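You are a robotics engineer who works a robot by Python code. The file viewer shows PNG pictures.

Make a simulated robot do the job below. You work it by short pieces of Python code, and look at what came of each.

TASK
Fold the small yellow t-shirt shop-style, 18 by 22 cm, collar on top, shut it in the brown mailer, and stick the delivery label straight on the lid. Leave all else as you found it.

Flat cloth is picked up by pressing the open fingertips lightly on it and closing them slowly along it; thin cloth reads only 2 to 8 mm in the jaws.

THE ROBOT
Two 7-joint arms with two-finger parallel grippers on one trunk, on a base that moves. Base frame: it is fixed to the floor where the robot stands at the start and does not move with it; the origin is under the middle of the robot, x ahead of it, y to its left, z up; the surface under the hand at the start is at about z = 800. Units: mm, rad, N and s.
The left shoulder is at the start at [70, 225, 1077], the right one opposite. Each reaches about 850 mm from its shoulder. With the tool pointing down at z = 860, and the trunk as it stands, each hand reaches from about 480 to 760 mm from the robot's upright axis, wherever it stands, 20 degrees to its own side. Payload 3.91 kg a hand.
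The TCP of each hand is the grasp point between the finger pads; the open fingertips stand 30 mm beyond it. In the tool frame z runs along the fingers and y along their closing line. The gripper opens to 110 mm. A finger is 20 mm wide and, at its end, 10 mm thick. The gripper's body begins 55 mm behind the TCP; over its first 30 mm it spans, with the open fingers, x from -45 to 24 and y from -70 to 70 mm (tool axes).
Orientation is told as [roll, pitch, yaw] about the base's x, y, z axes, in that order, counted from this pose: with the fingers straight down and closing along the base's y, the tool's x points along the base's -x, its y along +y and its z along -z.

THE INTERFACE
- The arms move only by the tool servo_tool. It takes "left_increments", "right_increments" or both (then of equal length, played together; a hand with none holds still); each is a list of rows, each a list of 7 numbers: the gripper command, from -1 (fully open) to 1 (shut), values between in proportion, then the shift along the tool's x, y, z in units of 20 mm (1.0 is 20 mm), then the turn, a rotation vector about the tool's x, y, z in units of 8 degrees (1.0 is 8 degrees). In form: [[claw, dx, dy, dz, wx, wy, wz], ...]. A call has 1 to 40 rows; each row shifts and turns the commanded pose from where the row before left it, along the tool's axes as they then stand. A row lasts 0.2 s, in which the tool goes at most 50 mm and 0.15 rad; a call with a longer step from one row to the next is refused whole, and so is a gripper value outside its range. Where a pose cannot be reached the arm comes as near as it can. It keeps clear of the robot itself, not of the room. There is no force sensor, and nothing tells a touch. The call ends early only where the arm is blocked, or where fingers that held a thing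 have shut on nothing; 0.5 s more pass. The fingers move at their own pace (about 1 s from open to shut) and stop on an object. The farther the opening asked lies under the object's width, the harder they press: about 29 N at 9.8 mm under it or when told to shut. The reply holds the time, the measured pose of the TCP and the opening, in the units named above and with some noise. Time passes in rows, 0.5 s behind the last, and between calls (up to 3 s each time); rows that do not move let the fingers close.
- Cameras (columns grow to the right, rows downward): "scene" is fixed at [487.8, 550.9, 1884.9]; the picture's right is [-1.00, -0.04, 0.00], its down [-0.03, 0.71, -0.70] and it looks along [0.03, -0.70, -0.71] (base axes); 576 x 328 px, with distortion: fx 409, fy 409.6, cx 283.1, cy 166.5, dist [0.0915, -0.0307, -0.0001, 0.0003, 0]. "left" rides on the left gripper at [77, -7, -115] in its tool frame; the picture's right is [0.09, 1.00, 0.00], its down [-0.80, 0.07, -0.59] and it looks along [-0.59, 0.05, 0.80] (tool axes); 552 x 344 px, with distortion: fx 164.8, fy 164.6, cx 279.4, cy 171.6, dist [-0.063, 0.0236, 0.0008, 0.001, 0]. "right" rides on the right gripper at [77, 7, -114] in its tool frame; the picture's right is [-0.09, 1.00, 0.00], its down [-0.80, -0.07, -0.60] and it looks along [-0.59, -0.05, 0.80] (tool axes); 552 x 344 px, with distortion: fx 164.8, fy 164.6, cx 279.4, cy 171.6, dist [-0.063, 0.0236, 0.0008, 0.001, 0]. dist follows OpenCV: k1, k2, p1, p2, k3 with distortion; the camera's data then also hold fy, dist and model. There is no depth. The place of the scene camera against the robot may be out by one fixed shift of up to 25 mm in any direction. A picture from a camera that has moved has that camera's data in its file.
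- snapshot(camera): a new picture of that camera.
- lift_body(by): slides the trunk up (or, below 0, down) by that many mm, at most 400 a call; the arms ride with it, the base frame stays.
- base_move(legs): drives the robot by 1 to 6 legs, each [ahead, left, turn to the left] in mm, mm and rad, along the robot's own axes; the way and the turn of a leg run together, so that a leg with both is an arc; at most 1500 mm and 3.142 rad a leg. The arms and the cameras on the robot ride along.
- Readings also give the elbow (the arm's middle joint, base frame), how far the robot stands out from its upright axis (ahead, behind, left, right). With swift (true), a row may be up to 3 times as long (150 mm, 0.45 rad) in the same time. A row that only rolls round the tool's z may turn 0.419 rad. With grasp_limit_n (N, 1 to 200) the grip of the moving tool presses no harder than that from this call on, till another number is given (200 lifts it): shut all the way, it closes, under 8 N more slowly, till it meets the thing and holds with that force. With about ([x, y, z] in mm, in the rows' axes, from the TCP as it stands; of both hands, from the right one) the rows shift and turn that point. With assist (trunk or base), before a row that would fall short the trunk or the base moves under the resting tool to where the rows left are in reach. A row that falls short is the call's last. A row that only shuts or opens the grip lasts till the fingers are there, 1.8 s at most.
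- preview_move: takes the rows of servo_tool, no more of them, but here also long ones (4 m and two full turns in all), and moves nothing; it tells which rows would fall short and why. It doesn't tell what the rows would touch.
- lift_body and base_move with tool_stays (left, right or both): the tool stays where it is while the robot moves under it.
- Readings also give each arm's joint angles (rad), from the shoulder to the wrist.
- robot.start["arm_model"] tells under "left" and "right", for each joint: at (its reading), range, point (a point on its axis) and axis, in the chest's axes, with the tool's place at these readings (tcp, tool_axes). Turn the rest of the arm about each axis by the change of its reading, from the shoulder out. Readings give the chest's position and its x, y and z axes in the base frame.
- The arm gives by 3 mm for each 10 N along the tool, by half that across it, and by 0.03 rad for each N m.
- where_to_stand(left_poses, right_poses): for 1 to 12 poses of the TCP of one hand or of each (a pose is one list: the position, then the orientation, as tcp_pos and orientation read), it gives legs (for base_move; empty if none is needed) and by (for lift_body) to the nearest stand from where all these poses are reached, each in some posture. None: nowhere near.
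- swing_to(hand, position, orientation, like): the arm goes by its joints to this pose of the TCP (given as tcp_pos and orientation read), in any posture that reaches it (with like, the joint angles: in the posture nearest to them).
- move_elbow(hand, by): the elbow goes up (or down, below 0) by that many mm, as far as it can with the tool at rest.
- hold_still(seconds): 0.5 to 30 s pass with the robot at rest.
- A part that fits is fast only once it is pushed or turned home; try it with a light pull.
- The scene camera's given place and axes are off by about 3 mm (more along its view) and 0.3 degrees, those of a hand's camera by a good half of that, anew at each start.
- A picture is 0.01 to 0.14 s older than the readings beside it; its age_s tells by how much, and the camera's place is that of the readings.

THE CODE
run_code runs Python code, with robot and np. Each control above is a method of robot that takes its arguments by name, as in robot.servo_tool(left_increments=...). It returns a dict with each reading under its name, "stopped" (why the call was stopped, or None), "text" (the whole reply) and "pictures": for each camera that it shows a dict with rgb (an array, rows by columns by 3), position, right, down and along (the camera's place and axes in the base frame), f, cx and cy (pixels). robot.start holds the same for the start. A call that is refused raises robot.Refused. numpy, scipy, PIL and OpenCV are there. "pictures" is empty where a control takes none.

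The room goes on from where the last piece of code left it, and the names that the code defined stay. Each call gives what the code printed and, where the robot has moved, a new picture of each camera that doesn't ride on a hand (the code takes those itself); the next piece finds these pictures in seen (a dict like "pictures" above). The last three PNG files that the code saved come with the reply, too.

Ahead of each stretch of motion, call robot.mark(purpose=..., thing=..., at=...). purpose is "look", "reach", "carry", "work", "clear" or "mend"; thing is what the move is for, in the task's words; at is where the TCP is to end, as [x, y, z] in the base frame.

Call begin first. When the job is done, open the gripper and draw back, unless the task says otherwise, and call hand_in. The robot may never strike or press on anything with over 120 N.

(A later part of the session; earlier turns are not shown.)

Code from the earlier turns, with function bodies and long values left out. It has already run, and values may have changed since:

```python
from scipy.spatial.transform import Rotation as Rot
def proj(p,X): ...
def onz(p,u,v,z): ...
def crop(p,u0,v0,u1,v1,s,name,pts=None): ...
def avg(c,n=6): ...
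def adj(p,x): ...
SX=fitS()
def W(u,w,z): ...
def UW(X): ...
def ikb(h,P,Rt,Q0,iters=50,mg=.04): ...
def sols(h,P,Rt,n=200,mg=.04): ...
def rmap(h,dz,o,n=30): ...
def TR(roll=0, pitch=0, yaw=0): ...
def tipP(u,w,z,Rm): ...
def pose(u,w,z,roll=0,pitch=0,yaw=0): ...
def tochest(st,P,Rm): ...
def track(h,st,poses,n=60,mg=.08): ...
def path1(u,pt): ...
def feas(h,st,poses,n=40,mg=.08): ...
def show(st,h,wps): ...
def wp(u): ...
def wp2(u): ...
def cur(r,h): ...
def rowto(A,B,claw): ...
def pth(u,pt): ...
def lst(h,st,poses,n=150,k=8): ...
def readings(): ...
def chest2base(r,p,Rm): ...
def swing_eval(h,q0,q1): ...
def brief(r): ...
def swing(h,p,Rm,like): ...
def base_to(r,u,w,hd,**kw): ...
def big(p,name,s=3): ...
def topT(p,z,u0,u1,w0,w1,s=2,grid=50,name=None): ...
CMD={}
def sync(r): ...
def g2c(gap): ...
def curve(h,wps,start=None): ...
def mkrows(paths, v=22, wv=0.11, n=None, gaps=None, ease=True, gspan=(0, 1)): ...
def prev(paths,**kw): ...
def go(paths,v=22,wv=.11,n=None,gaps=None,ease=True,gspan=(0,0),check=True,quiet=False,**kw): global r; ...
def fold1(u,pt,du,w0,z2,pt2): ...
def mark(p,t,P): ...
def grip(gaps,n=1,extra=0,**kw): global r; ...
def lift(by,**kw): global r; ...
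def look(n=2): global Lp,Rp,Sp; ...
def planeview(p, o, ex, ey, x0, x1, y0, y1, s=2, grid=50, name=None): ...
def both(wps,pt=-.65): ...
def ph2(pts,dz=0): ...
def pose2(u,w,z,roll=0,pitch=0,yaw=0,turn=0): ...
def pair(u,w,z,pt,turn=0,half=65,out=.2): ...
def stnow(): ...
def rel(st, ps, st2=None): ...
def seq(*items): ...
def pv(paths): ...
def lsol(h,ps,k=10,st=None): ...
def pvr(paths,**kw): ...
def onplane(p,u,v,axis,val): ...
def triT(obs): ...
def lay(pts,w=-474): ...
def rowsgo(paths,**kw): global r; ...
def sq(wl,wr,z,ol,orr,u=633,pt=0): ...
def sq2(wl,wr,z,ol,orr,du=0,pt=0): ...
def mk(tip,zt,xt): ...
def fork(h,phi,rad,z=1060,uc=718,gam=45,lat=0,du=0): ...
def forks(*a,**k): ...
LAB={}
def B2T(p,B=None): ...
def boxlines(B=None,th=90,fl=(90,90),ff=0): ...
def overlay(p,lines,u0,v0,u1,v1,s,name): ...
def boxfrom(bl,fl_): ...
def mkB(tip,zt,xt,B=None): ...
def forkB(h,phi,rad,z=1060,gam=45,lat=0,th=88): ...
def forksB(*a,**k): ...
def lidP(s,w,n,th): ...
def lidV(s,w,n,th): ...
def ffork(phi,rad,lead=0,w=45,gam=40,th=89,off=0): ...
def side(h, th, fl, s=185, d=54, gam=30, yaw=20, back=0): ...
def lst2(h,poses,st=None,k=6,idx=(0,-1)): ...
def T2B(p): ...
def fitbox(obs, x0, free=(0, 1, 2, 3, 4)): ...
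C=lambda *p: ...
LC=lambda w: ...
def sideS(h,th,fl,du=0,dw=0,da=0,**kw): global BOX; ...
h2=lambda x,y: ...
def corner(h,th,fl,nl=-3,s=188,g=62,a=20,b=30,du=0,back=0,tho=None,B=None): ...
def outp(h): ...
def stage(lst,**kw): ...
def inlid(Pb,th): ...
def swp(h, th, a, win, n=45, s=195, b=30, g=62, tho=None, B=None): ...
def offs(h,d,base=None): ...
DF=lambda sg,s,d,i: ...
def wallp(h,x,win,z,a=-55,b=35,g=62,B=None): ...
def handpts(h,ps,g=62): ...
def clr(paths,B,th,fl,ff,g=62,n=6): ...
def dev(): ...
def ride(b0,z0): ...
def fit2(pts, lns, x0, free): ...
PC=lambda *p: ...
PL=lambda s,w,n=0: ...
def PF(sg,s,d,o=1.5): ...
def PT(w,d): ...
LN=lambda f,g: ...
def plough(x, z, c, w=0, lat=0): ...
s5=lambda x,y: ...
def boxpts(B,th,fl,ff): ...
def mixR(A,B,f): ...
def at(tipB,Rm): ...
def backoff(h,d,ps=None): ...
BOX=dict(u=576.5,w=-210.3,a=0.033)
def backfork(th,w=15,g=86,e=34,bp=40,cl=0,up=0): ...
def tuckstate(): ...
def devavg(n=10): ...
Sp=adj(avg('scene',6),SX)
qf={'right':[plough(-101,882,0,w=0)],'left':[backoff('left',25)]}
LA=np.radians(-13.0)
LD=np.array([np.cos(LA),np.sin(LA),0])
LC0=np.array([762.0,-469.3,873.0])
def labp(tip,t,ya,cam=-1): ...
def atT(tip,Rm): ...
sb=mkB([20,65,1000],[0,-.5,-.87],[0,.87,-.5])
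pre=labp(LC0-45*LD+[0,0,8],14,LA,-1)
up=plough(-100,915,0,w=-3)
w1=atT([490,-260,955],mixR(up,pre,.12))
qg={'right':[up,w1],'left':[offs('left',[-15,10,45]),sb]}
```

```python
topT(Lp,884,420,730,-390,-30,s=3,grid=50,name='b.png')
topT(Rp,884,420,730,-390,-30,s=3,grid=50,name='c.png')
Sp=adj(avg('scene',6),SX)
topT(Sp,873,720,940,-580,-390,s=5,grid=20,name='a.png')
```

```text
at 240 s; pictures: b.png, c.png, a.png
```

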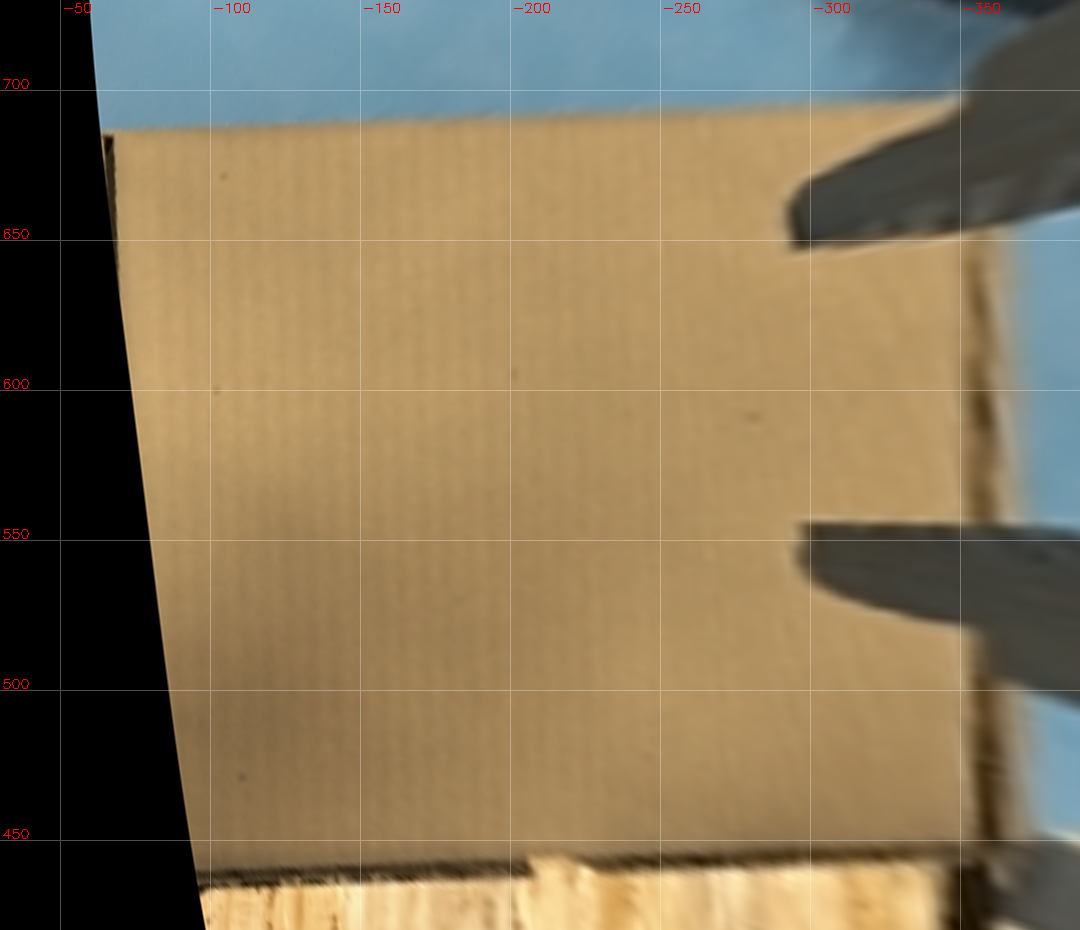

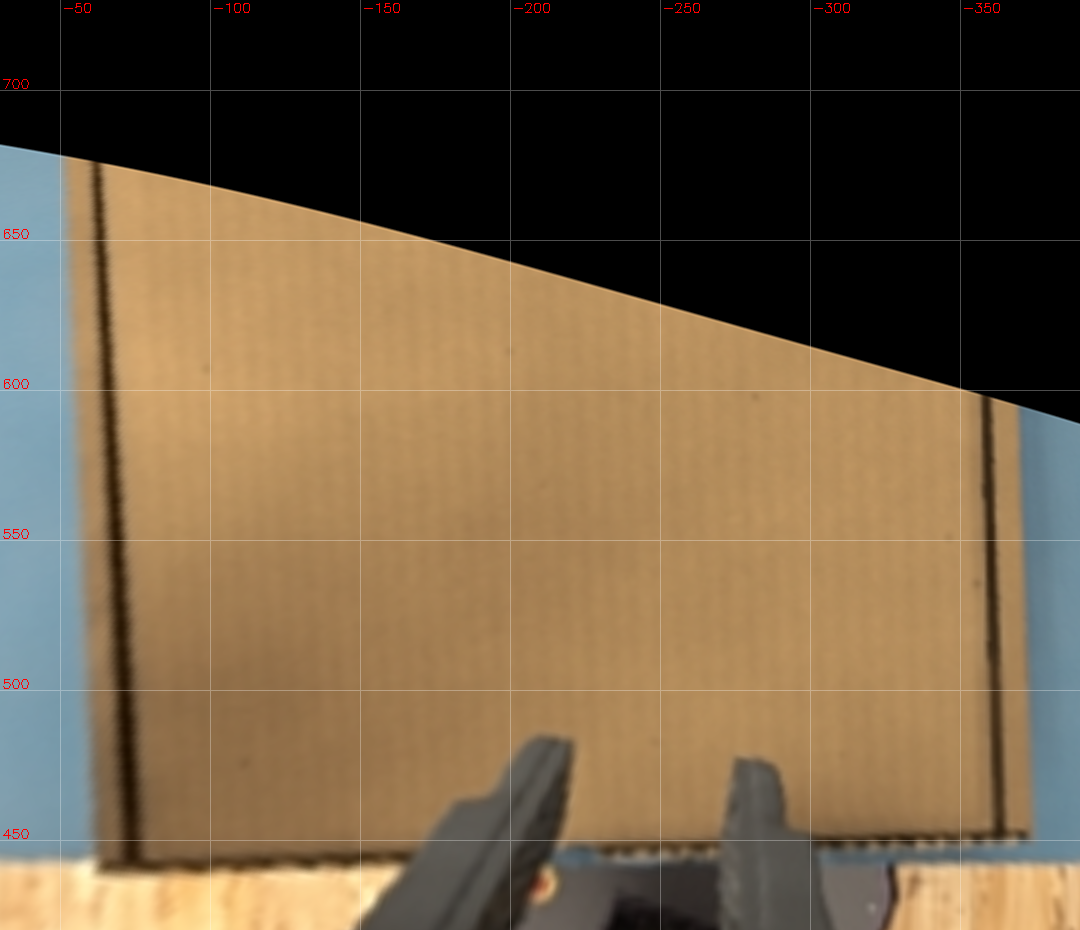

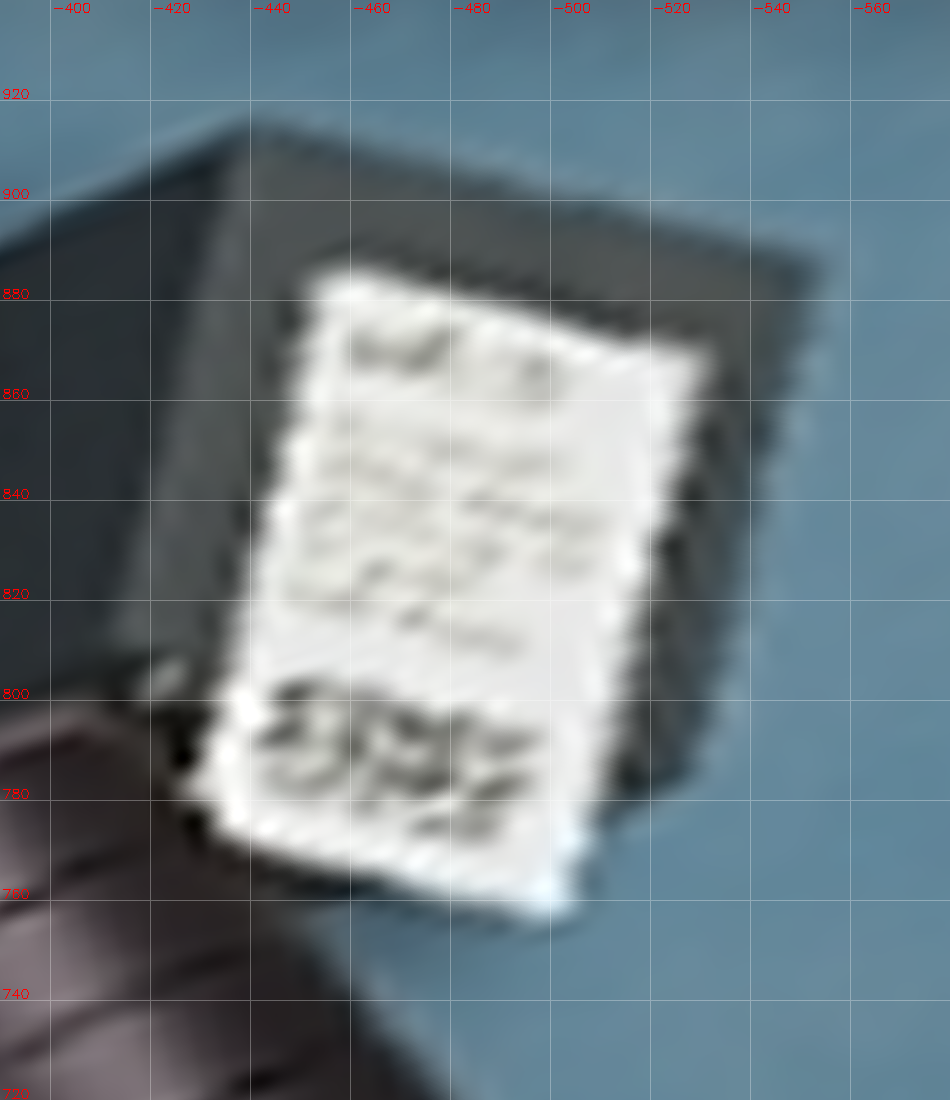

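```python
BOX=dict(u=567.5,w=-214.0,a=0.036)
A0=CMD['right']
w2=atT([560,-365,965],mixR(A0,pre,.4));w3=atT([665,-445,915],mixR(A0,pre,.82))
clr({'right':[w2,w3,pre]},BOX,0,89,90,g=34)
qg={'right':[w2,w3]}
print(pvr({'right':[w2,w3,pre]},v=30,wv=.14))
go(qg,v=28,wv=.13)
look(4);R1=Rp;L1p=Lp
pts=np.array([W(*LAB[k]) for k in LAB])
big(Rp,'c.png',2);uv=proj(Rp,pts);print(uv.round(1))
c0=uv.mean(0).astype(int);crop(Rp,c0[0]-70,max(0,c0[1]-60),c0[0]+70,c0[1]+60,7,'b.png',pts)
```

```text
right [65 64 62 62 61 65 56 52 47 39 38 33 28 26 23 22]
every row is in reach
t 243.6 stopped None
 left tip(uwz) [ 593.4 -145.4 1000. ] ori [-0.   -0.52 -1.54] gap 39.9 q [ 0.9   1.34 -1.12  2.14 -1.   -0.01  1.11]
 right tip(uwz) [ 664.5 -446.3  914.9] ori [-1.16  0.16  1.6 ] gap 33.4 q [ 1.08  0.63 -2.06  1.61  0.58 -0.66 -0.4 ]
 base uw [ 130.8 -172.3] hd -0.376 chest z 1335.0
[[276.2 124.7]
 [285.4  72.2]
 [256.2  94.7]
 [258.9  49.9]
 [268.7 124.2]
 [253.5  97.2]
 [256.9  33.7]
 [280.   48.1]]
at 244 s; pictures: scene, c.png, b.png
```

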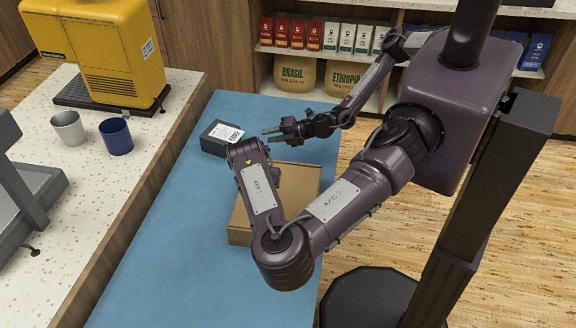

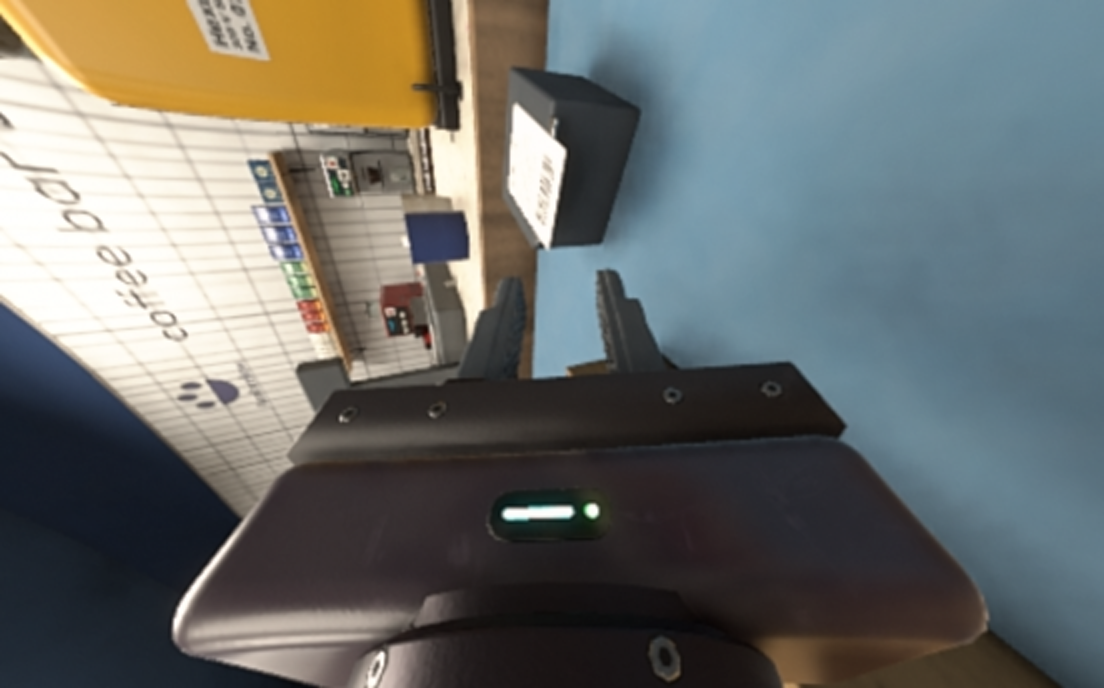

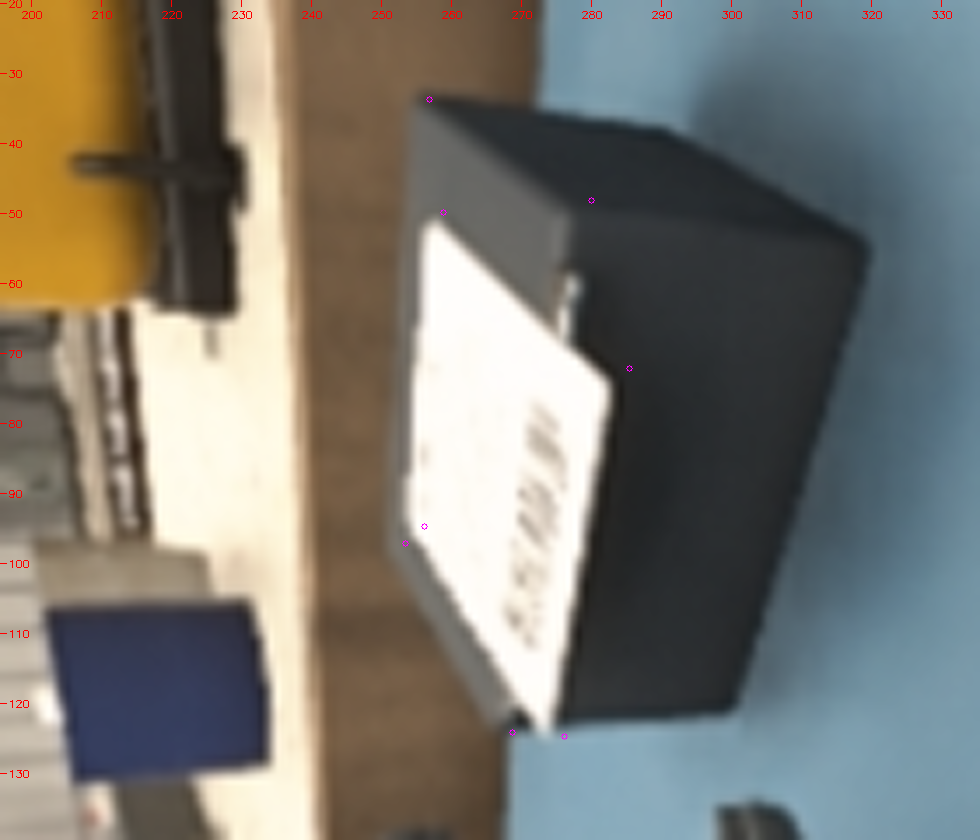

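```python
sc={k:proj(Sp,[W(*v,873)])[0] for k,v in dict(FR=(754.5,-503.5),BR=(869.5,-531.5),BL=(887,-453),FL=(773,-429)).items()}
rc=dict(FR=(282.7,74.3),FL=(273.7,125),BR=(256.6,50.3),BL=(253.4,95))
N={}
for k in rc: N[k],e=triT([(Sp,*sc[k]),(R1,*rc[k])]);print(k,N[k],e)
ax=(N['BL']+N['BR']-N['FL']-N['FR'])/2;print('len',np.linalg.norm(ax),'ang',np.degrees(np.arctan2(ax[1],ax[0])),'wid',np.linalg.norm(N['FL']-N['FR']),'front mid',(N['FL']+N['FR'])/2)
print('disp FR top',triT([(Sp,*proj(Sp,[W(783,-529,873)])[0]),(R1,277,49.5)]),'bottom FR',UW(onz(R1,320,54,800)),'bottom FL',UW(onz(R1,300.5,121.5,800)))
```

```text
FR [ 755.  -504.   874.2] [array([-0.1, -0.4]), array([0.8, 0.7])]
FL [ 773.4 -428.9  874.9] [array([-0.2, -0.4]), array([0.8, 0.6])]
BR [ 869.6 -531.9  875.1] [array([-0.1, -0.5]), array([0.9, 0.8])]
BL [ 887.6 -454.1  875.5] [array([-0.2, -0.7]), array([1.1, 0.9])]
len 117.44285844613971 ang -13.065923370317265 wid 77.32438166581096 front mid [ 764.2  -466.45  874.55]
disp FR top (array([ 784.1, -531.9,  872.3]), [array([-0.1, -0.4]), array([0.8, 0.8])]) bottom FR [ 787.74 -533.81  800.  ] bottom FL [ 815.78 -418.04  800.  ]
at 244 s; pictures: none, as the robot has not moved
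```

```python
LA=np.radians(-13.1);LD=np.array([np.cos(LA),np.sin(LA),0]);LC0=np.array([764.2,-466.5,875.3])
SK=np.radians(8)
def labh(tip,t,ya,roll=0):
    # hand pose for a label whose long axis has heading ya and dips by t; hand skewed by SK in the label's plane
    T=np.radians(t);d=np.array([np.cos(ya)*np.cos(T),np.sin(ya)*np.cos(T),-np.sin(T)]);s_=np.array([-np.sin(ya),np.cos(ya),0])
    s_=Rot.from_rotvec(d*np.radians(roll)).apply(s_)
    return mk(tip,d*np.cos(SK)+s_*np.sin(SK),d*np.sin(SK)-s_*np.cos(SK))
pre=labh(LC0-30*LD+[0,0,5],13,LA);gp=labh(LC0+19*LD+[0,0,0],11,LA)
clr({'right':[pre,gp]},BOX,0,89,90,g=34)
qg={'right':[pre,gp]}
mark('reach','delivery label',gp[0])
go(qg,v=18,wv=.11)
dev();look(4)
pts=np.array([W(*N[k]) for k in N])
crop(Rp,200,30,360,200,6,'b.png',pts);crop(Sp,190,100,330,180,7,'a.png');big(Rp,'c.png',2)
```

```text
right [38 37 35 36 36 37 40 43 45 48 50]
t 245.9 stopped None
 left tip(uwz) [ 593.3 -145.4 1000. ] ori [-0.   -0.52 -1.54] gap 39.9 q [ 0.9   1.34 -1.12  2.14 -1.   -0.01  1.11]
 right tip(uwz) [ 783.2 -471.8  874.9] ori [-1.38 -0.03  1.48] gap 33.4 q [ 0.88  0.2  -1.93  0.74  0.67 -0.34 -0.05]
 base uw [ 130.8 -172.3] hd -0.376 chest z 1334.7
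left tool [-0.7 -1.   0.4] table [-1.  -0.8 -0. ]
right tool [1.1 0.1 0.6] table [ 0.5 -1.1 -0.3]
at 246 s; pictures: scene, b.png, a.png, c.png
```

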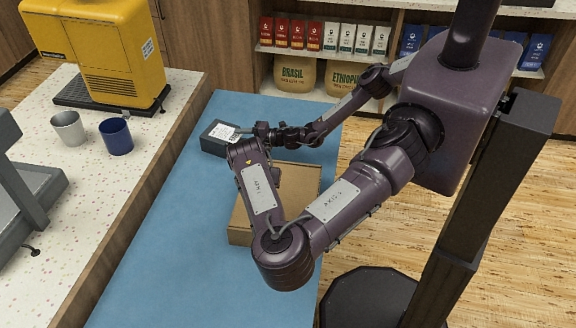

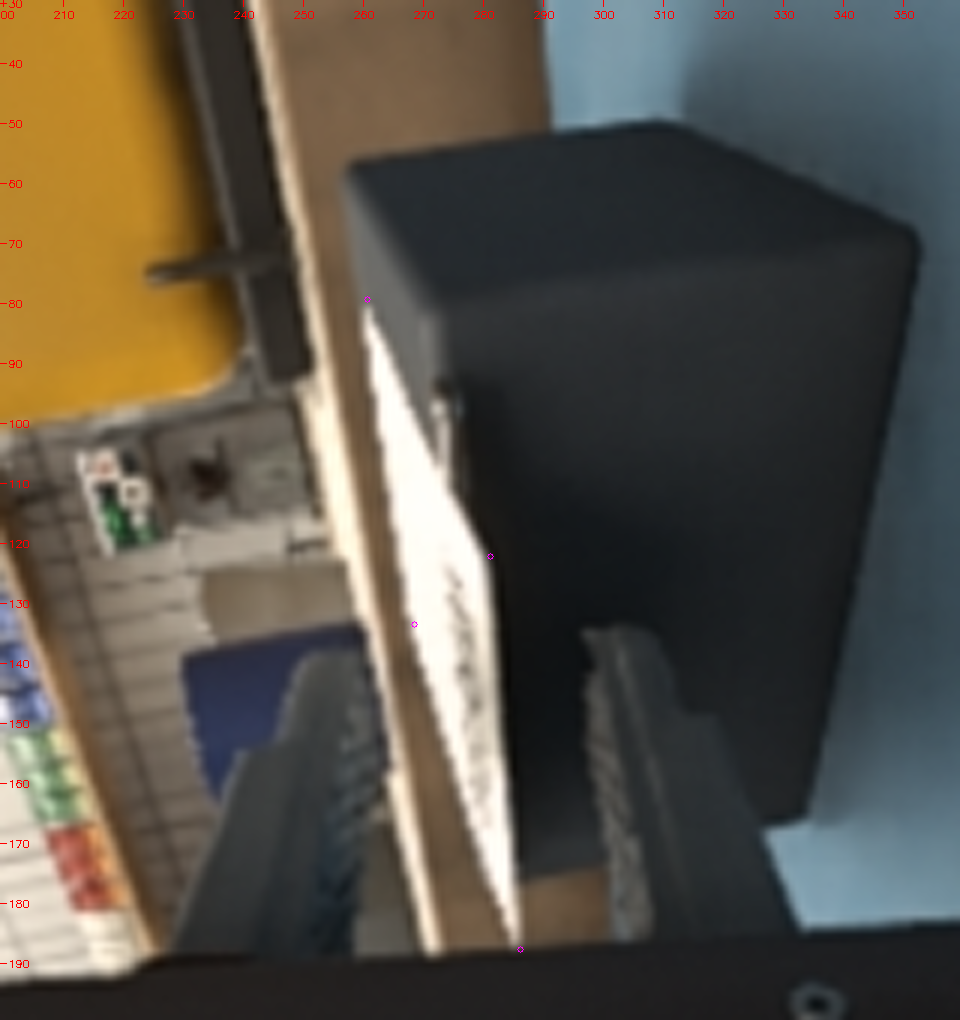

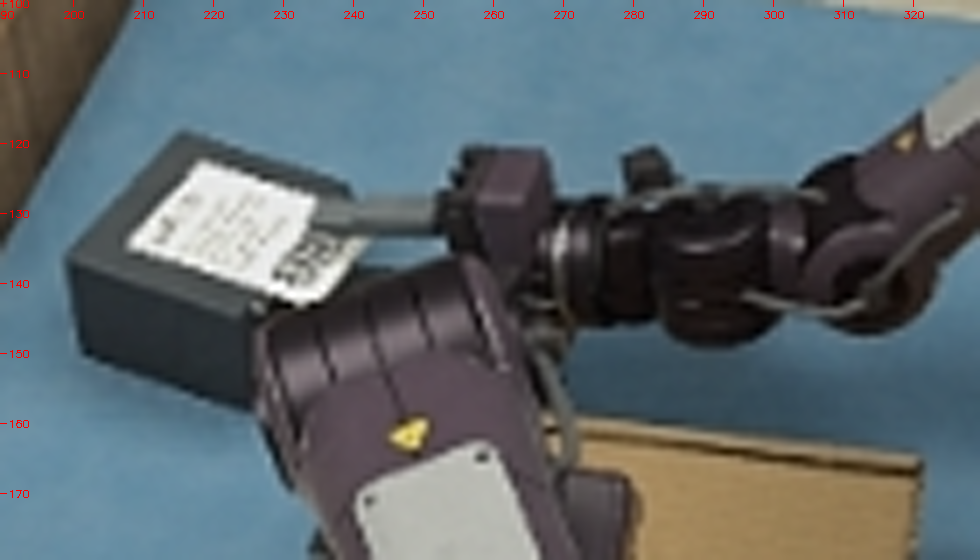

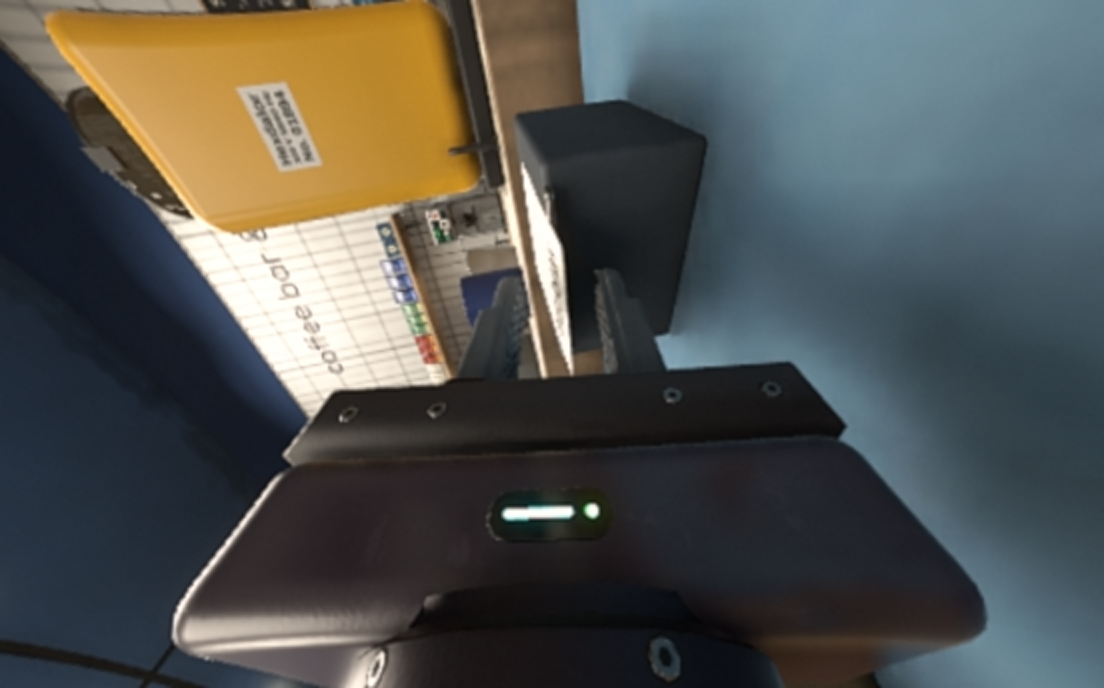

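```python
mark('work','delivery label',CMD['right'][0])
grip({'right':0},n=4,extra=1)
dev();look(3)
crop(Rp,200,30,360,200,6,'b.png',pts);crop(Sp,190,100,330,180,7,'a.png')
```

```text
t 247.7 stopped None
 left tip(uwz) [ 593.  -144.8  999.8] ori [-0.   -0.52 -1.54] gap 39.9 q [ 0.9   1.33 -1.12  2.13 -1.   -0.01  1.11]
 right tip(uwz) [ 783.4 -471.3  879.7] ori [-1.4  -0.03  1.48] gap 0.4 q [ 0.88  0.2  -1.93  0.73  0.69 -0.34 -0.05]
 base uw [ 130.8 -172.3] hd -0.376 chest z 1334.8
left tool [ 0.  -1.3  0.2] table [-1.3 -0.1 -0.2]
right tool [ 0.4 -4.  -0.1] table [ 0.6 -0.6  3.9]
at 248 s; pictures: scene, b.png, a.png
```

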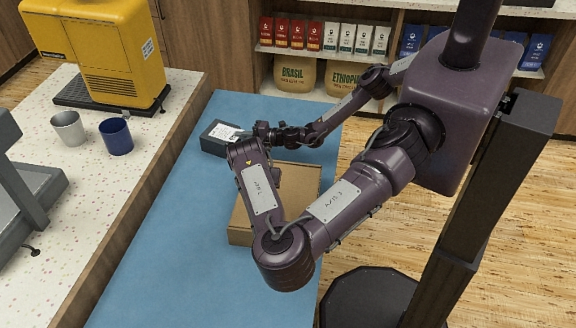

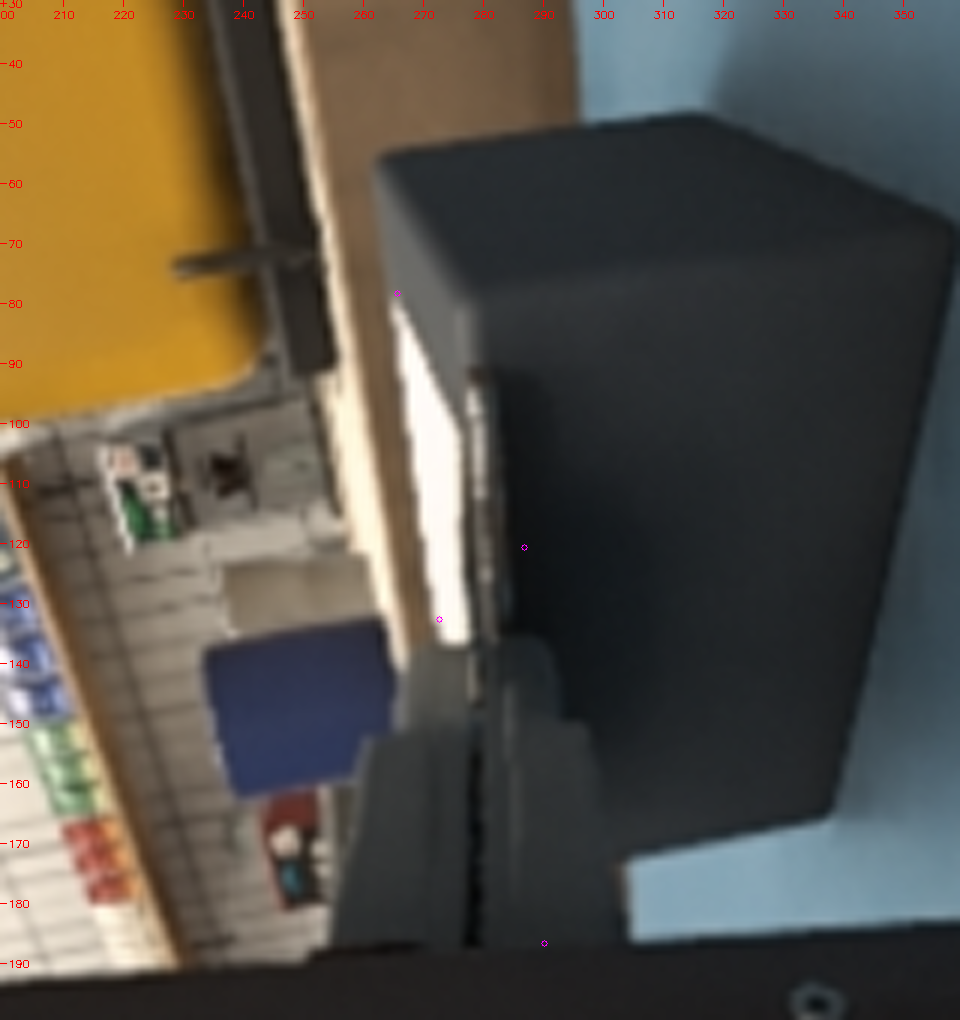

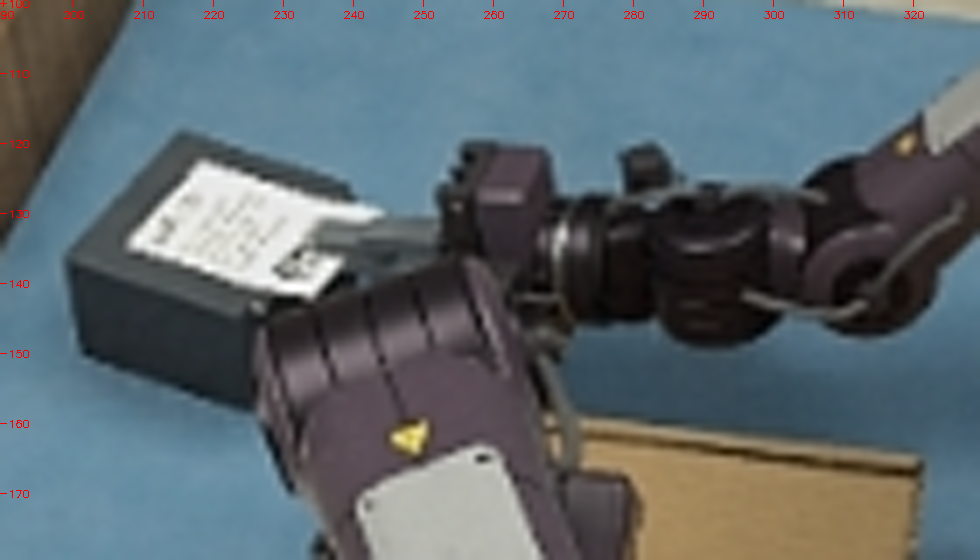

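```python
T0=LC0+19*LD
def peel(L,phi): 
    p=np.radians(phi);return labh(T0+LD*L*(1-np.cos(p))+[0,0,L*np.sin(p)],phi,LA)
qg={'right':[peel(22,22),peel(45,30)]}
mark('work','delivery label',qg['right'][-1][0])
go(qg,v=7,wv=.06)
dev();look(3)
crop(Rp,200,0,380,200,5,'b.png',pts);crop(Sp,190,90,330,180,7,'a.png')
```

```text
t 249.7 stopped None
 left tip(uwz) [ 593.5 -145.2  999.9] ori [-0.   -0.52 -1.54] gap 39.9 q [ 0.9   1.34 -1.12  2.14 -1.   -0.01  1.11]
 right tip(uwz) [ 788.5 -472.9  897.7] ori [-1.06 -0.07  1.47] gap 0.4 q [ 1.07  0.38 -1.78  1.1   0.11 -0.46  0.05]
 base uw [ 130.9 -172.3] hd -0.376 chest z 1335.1
left tool [-0.4 -0.8  0.4] table [-0.8 -0.6 -0.1]
right tool [0.8 0.2 0.1] table [-0.1 -0.8 -0.3]
at 250 s; pictures: scene, b.png, a.png
```

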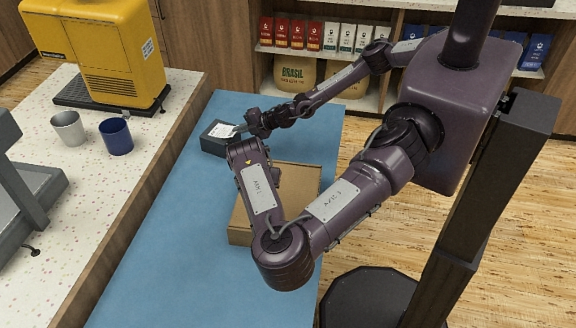

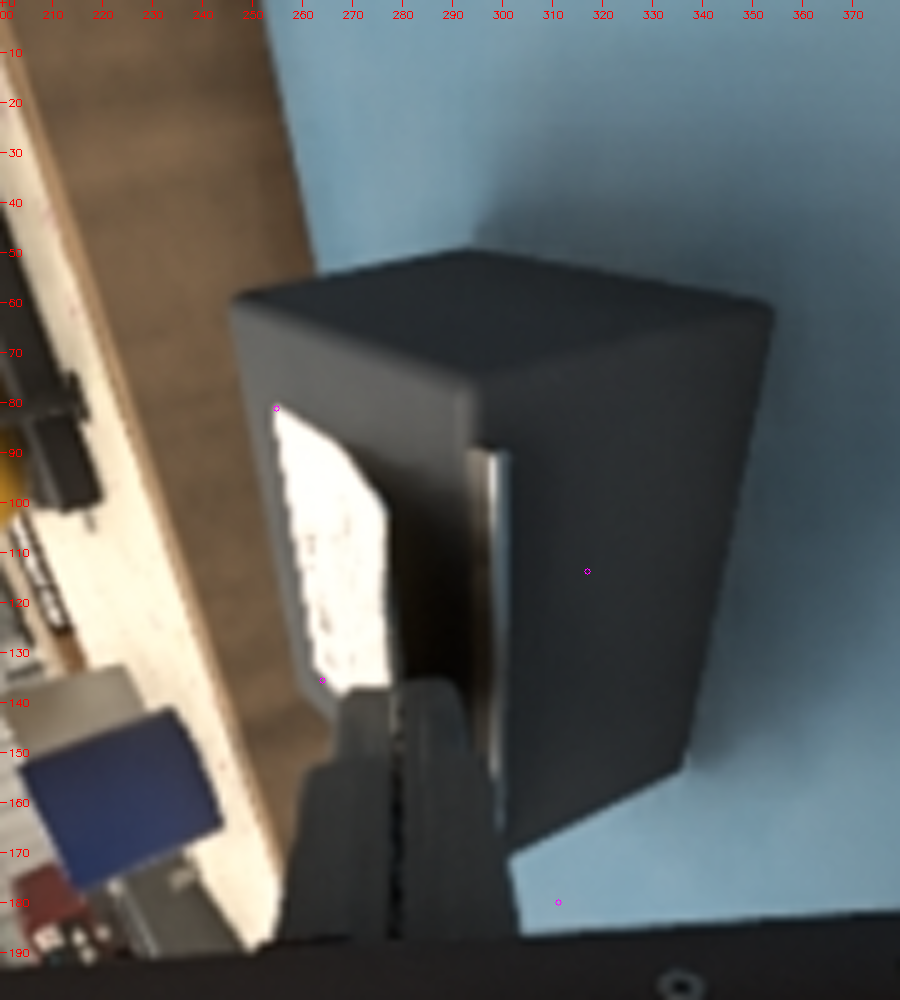

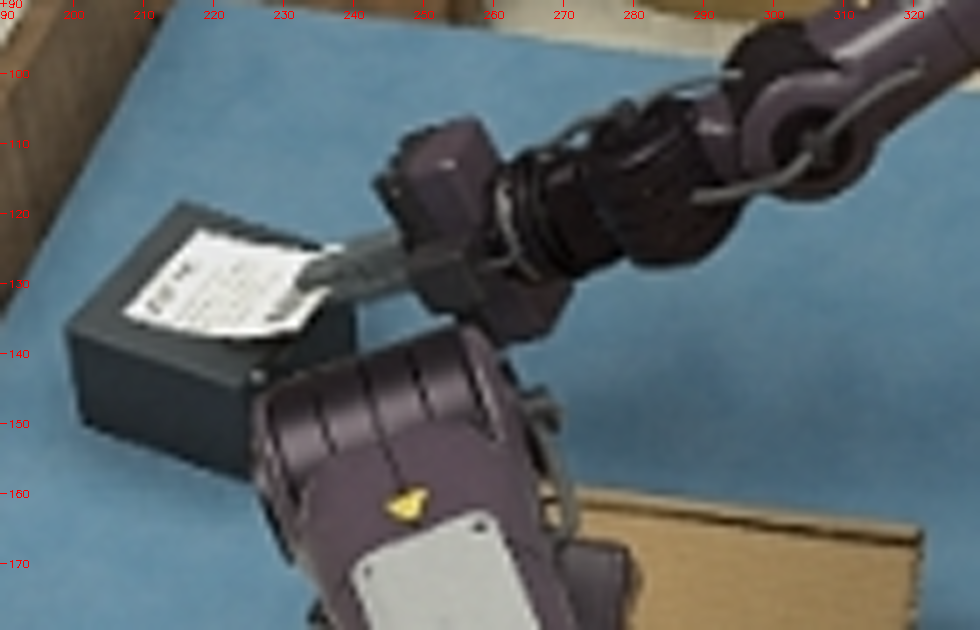

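```python
qg={'right':[peel(72,34),peel(100,35),labh(T0+LD*8+[0,0,85],30,LA)]}
mark('work','delivery label',qg['right'][-1][0])
go(qg,v=10,wv=.06)
dev();look(3)
crop(Rp,200,0,380,200,5,'b.png',pts);crop(Sp,190,80,330,180,7,'a.png');big(Lp,'c.png',2)
```

```text
t 251.8 stopped None
 left tip(uwz) [ 593.5 -145.2  999.9] ori [-0.   -0.52 -1.54] gap 39.9 q [ 0.9   1.34 -1.12  2.14 -1.   -0.01  1.11]
 right tip(uwz) [ 791.2 -473.9  960.1] ori [-1.05 -0.07  1.46] gap 0.4 q [ 1.15  0.47 -1.71  1.28 -0.02 -0.53  0.06]
 base uw [ 130.8 -172.3] hd -0.376 chest z 1335.1
left tool [-0.4 -0.8  0.4] table [-0.8 -0.6 -0.1]
right tool [ 1.3 -0.2  0.8] table [ 0.6 -1.3 -0.3]
at 252 s; pictures: scene, b.png, a.png, c.png
```

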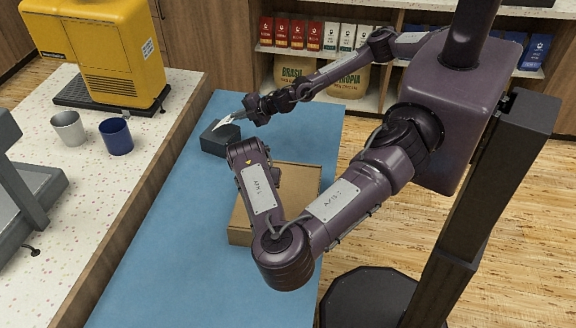

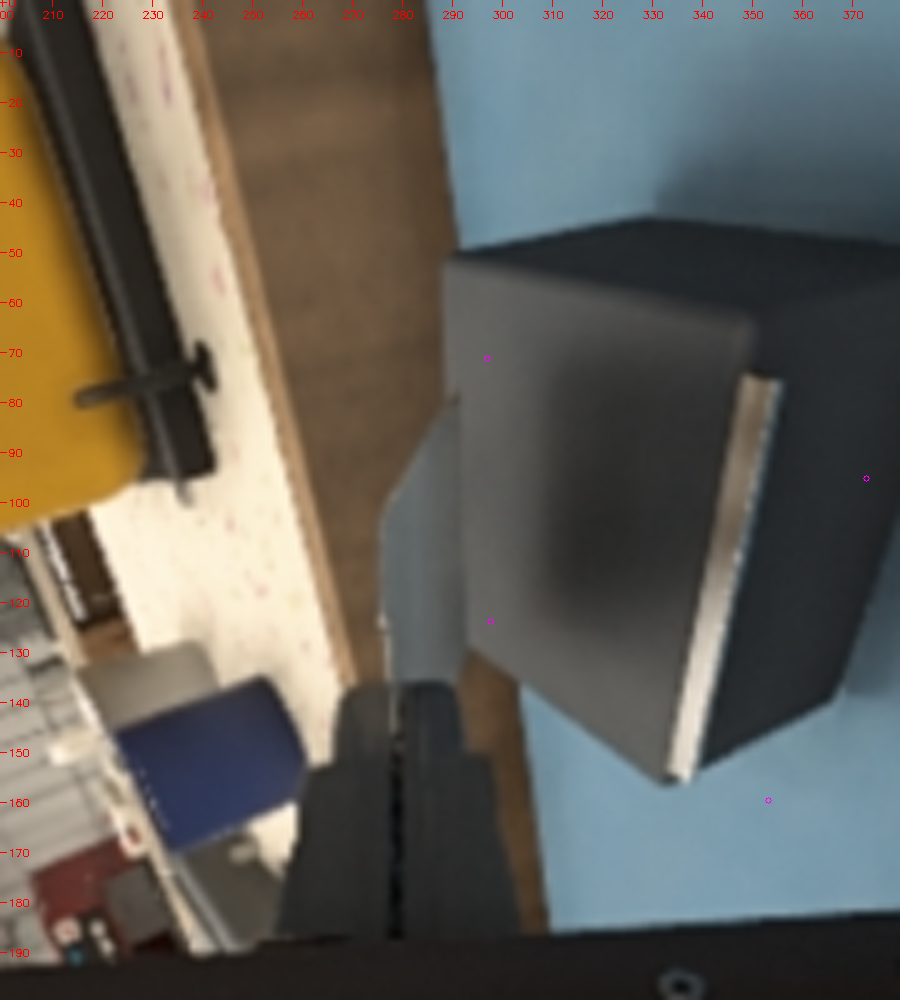

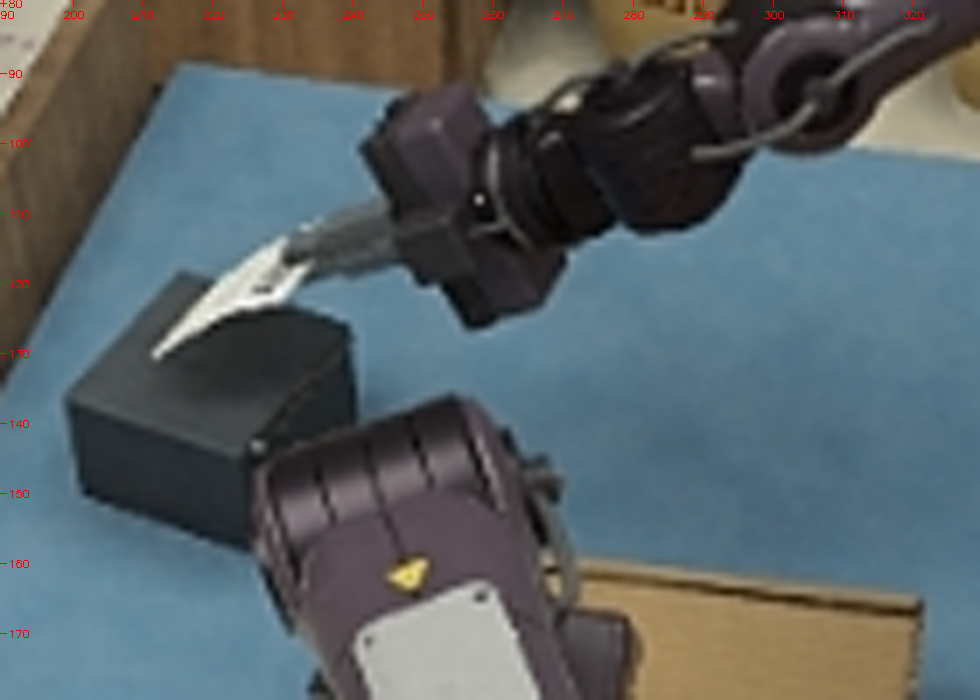

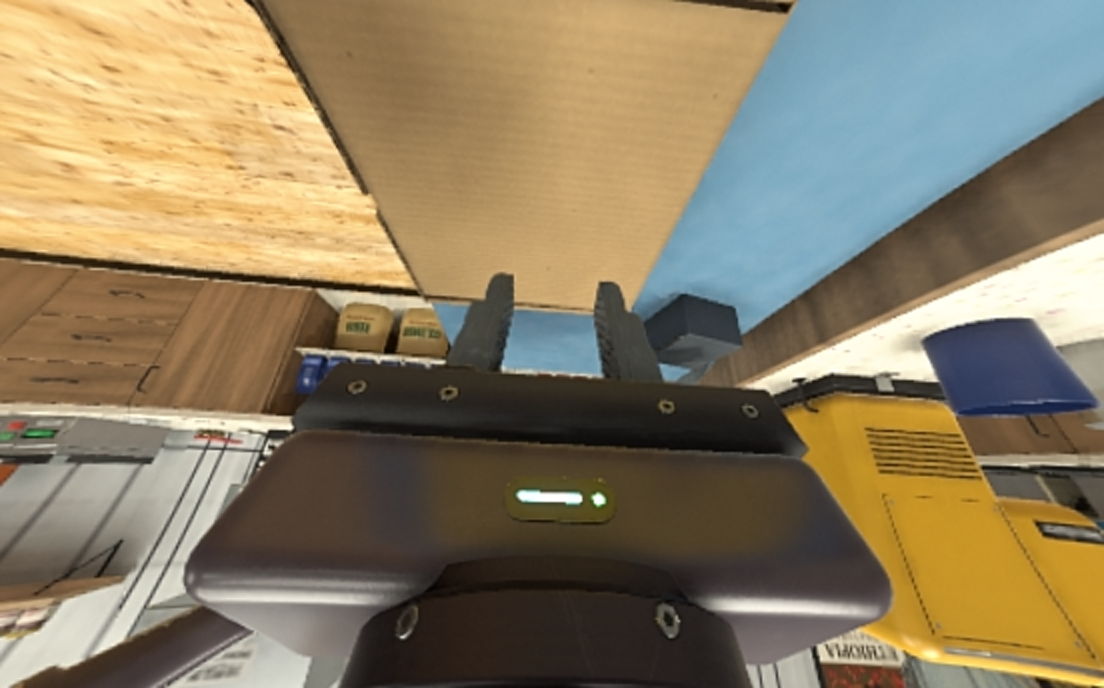

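```python
def labB(x,w,z,t,da=0,roll=0): return labh(B2T([x,w,z])[0],t,BOX['a']+da,roll)
hv=labB(-34,0,952,23)
qg={'right':[labh([700,-400,975],24,LA*.6),labh([590,-275,972],23,0),hv]}
print(pvr(qg,v=26,wv=.1))
mark('carry','delivery label',hv[0])
go(qg,v=24,wv=.1)
dev();look(4)
big(Lp,'c.png',2);crop(Rp,200,0,420,200,5,'b.png');crop(Sp,210,110,350,260,7,'a.png')
```

```text
every row is in reach
t 255.7 stopped None
 left tip(uwz) [ 593.4 -145.2  999.8] ori [-0.   -0.52 -1.54] gap 39.9 q [ 0.9   1.33 -1.12  2.13 -1.   -0.01  1.11]
 right tip(uwz) [ 533.4 -216.1  951.7] ori [-1.18 -0.05  1.74] gap 0.4 q [ 0.86  0.32 -2.18  1.88  1.18 -0.86 -0.89]
 base uw [ 130.8 -172.3] hd -0.376 chest z 1334.9
left tool [-0.4 -0.9  0.5] table [-0.9 -0.6 -0.2]
right tool [ 0.9  0.4 -0.1] table [-0.1 -0.9 -0.4]
at 256 s; pictures: scene, c.png, b.png, a.png
```

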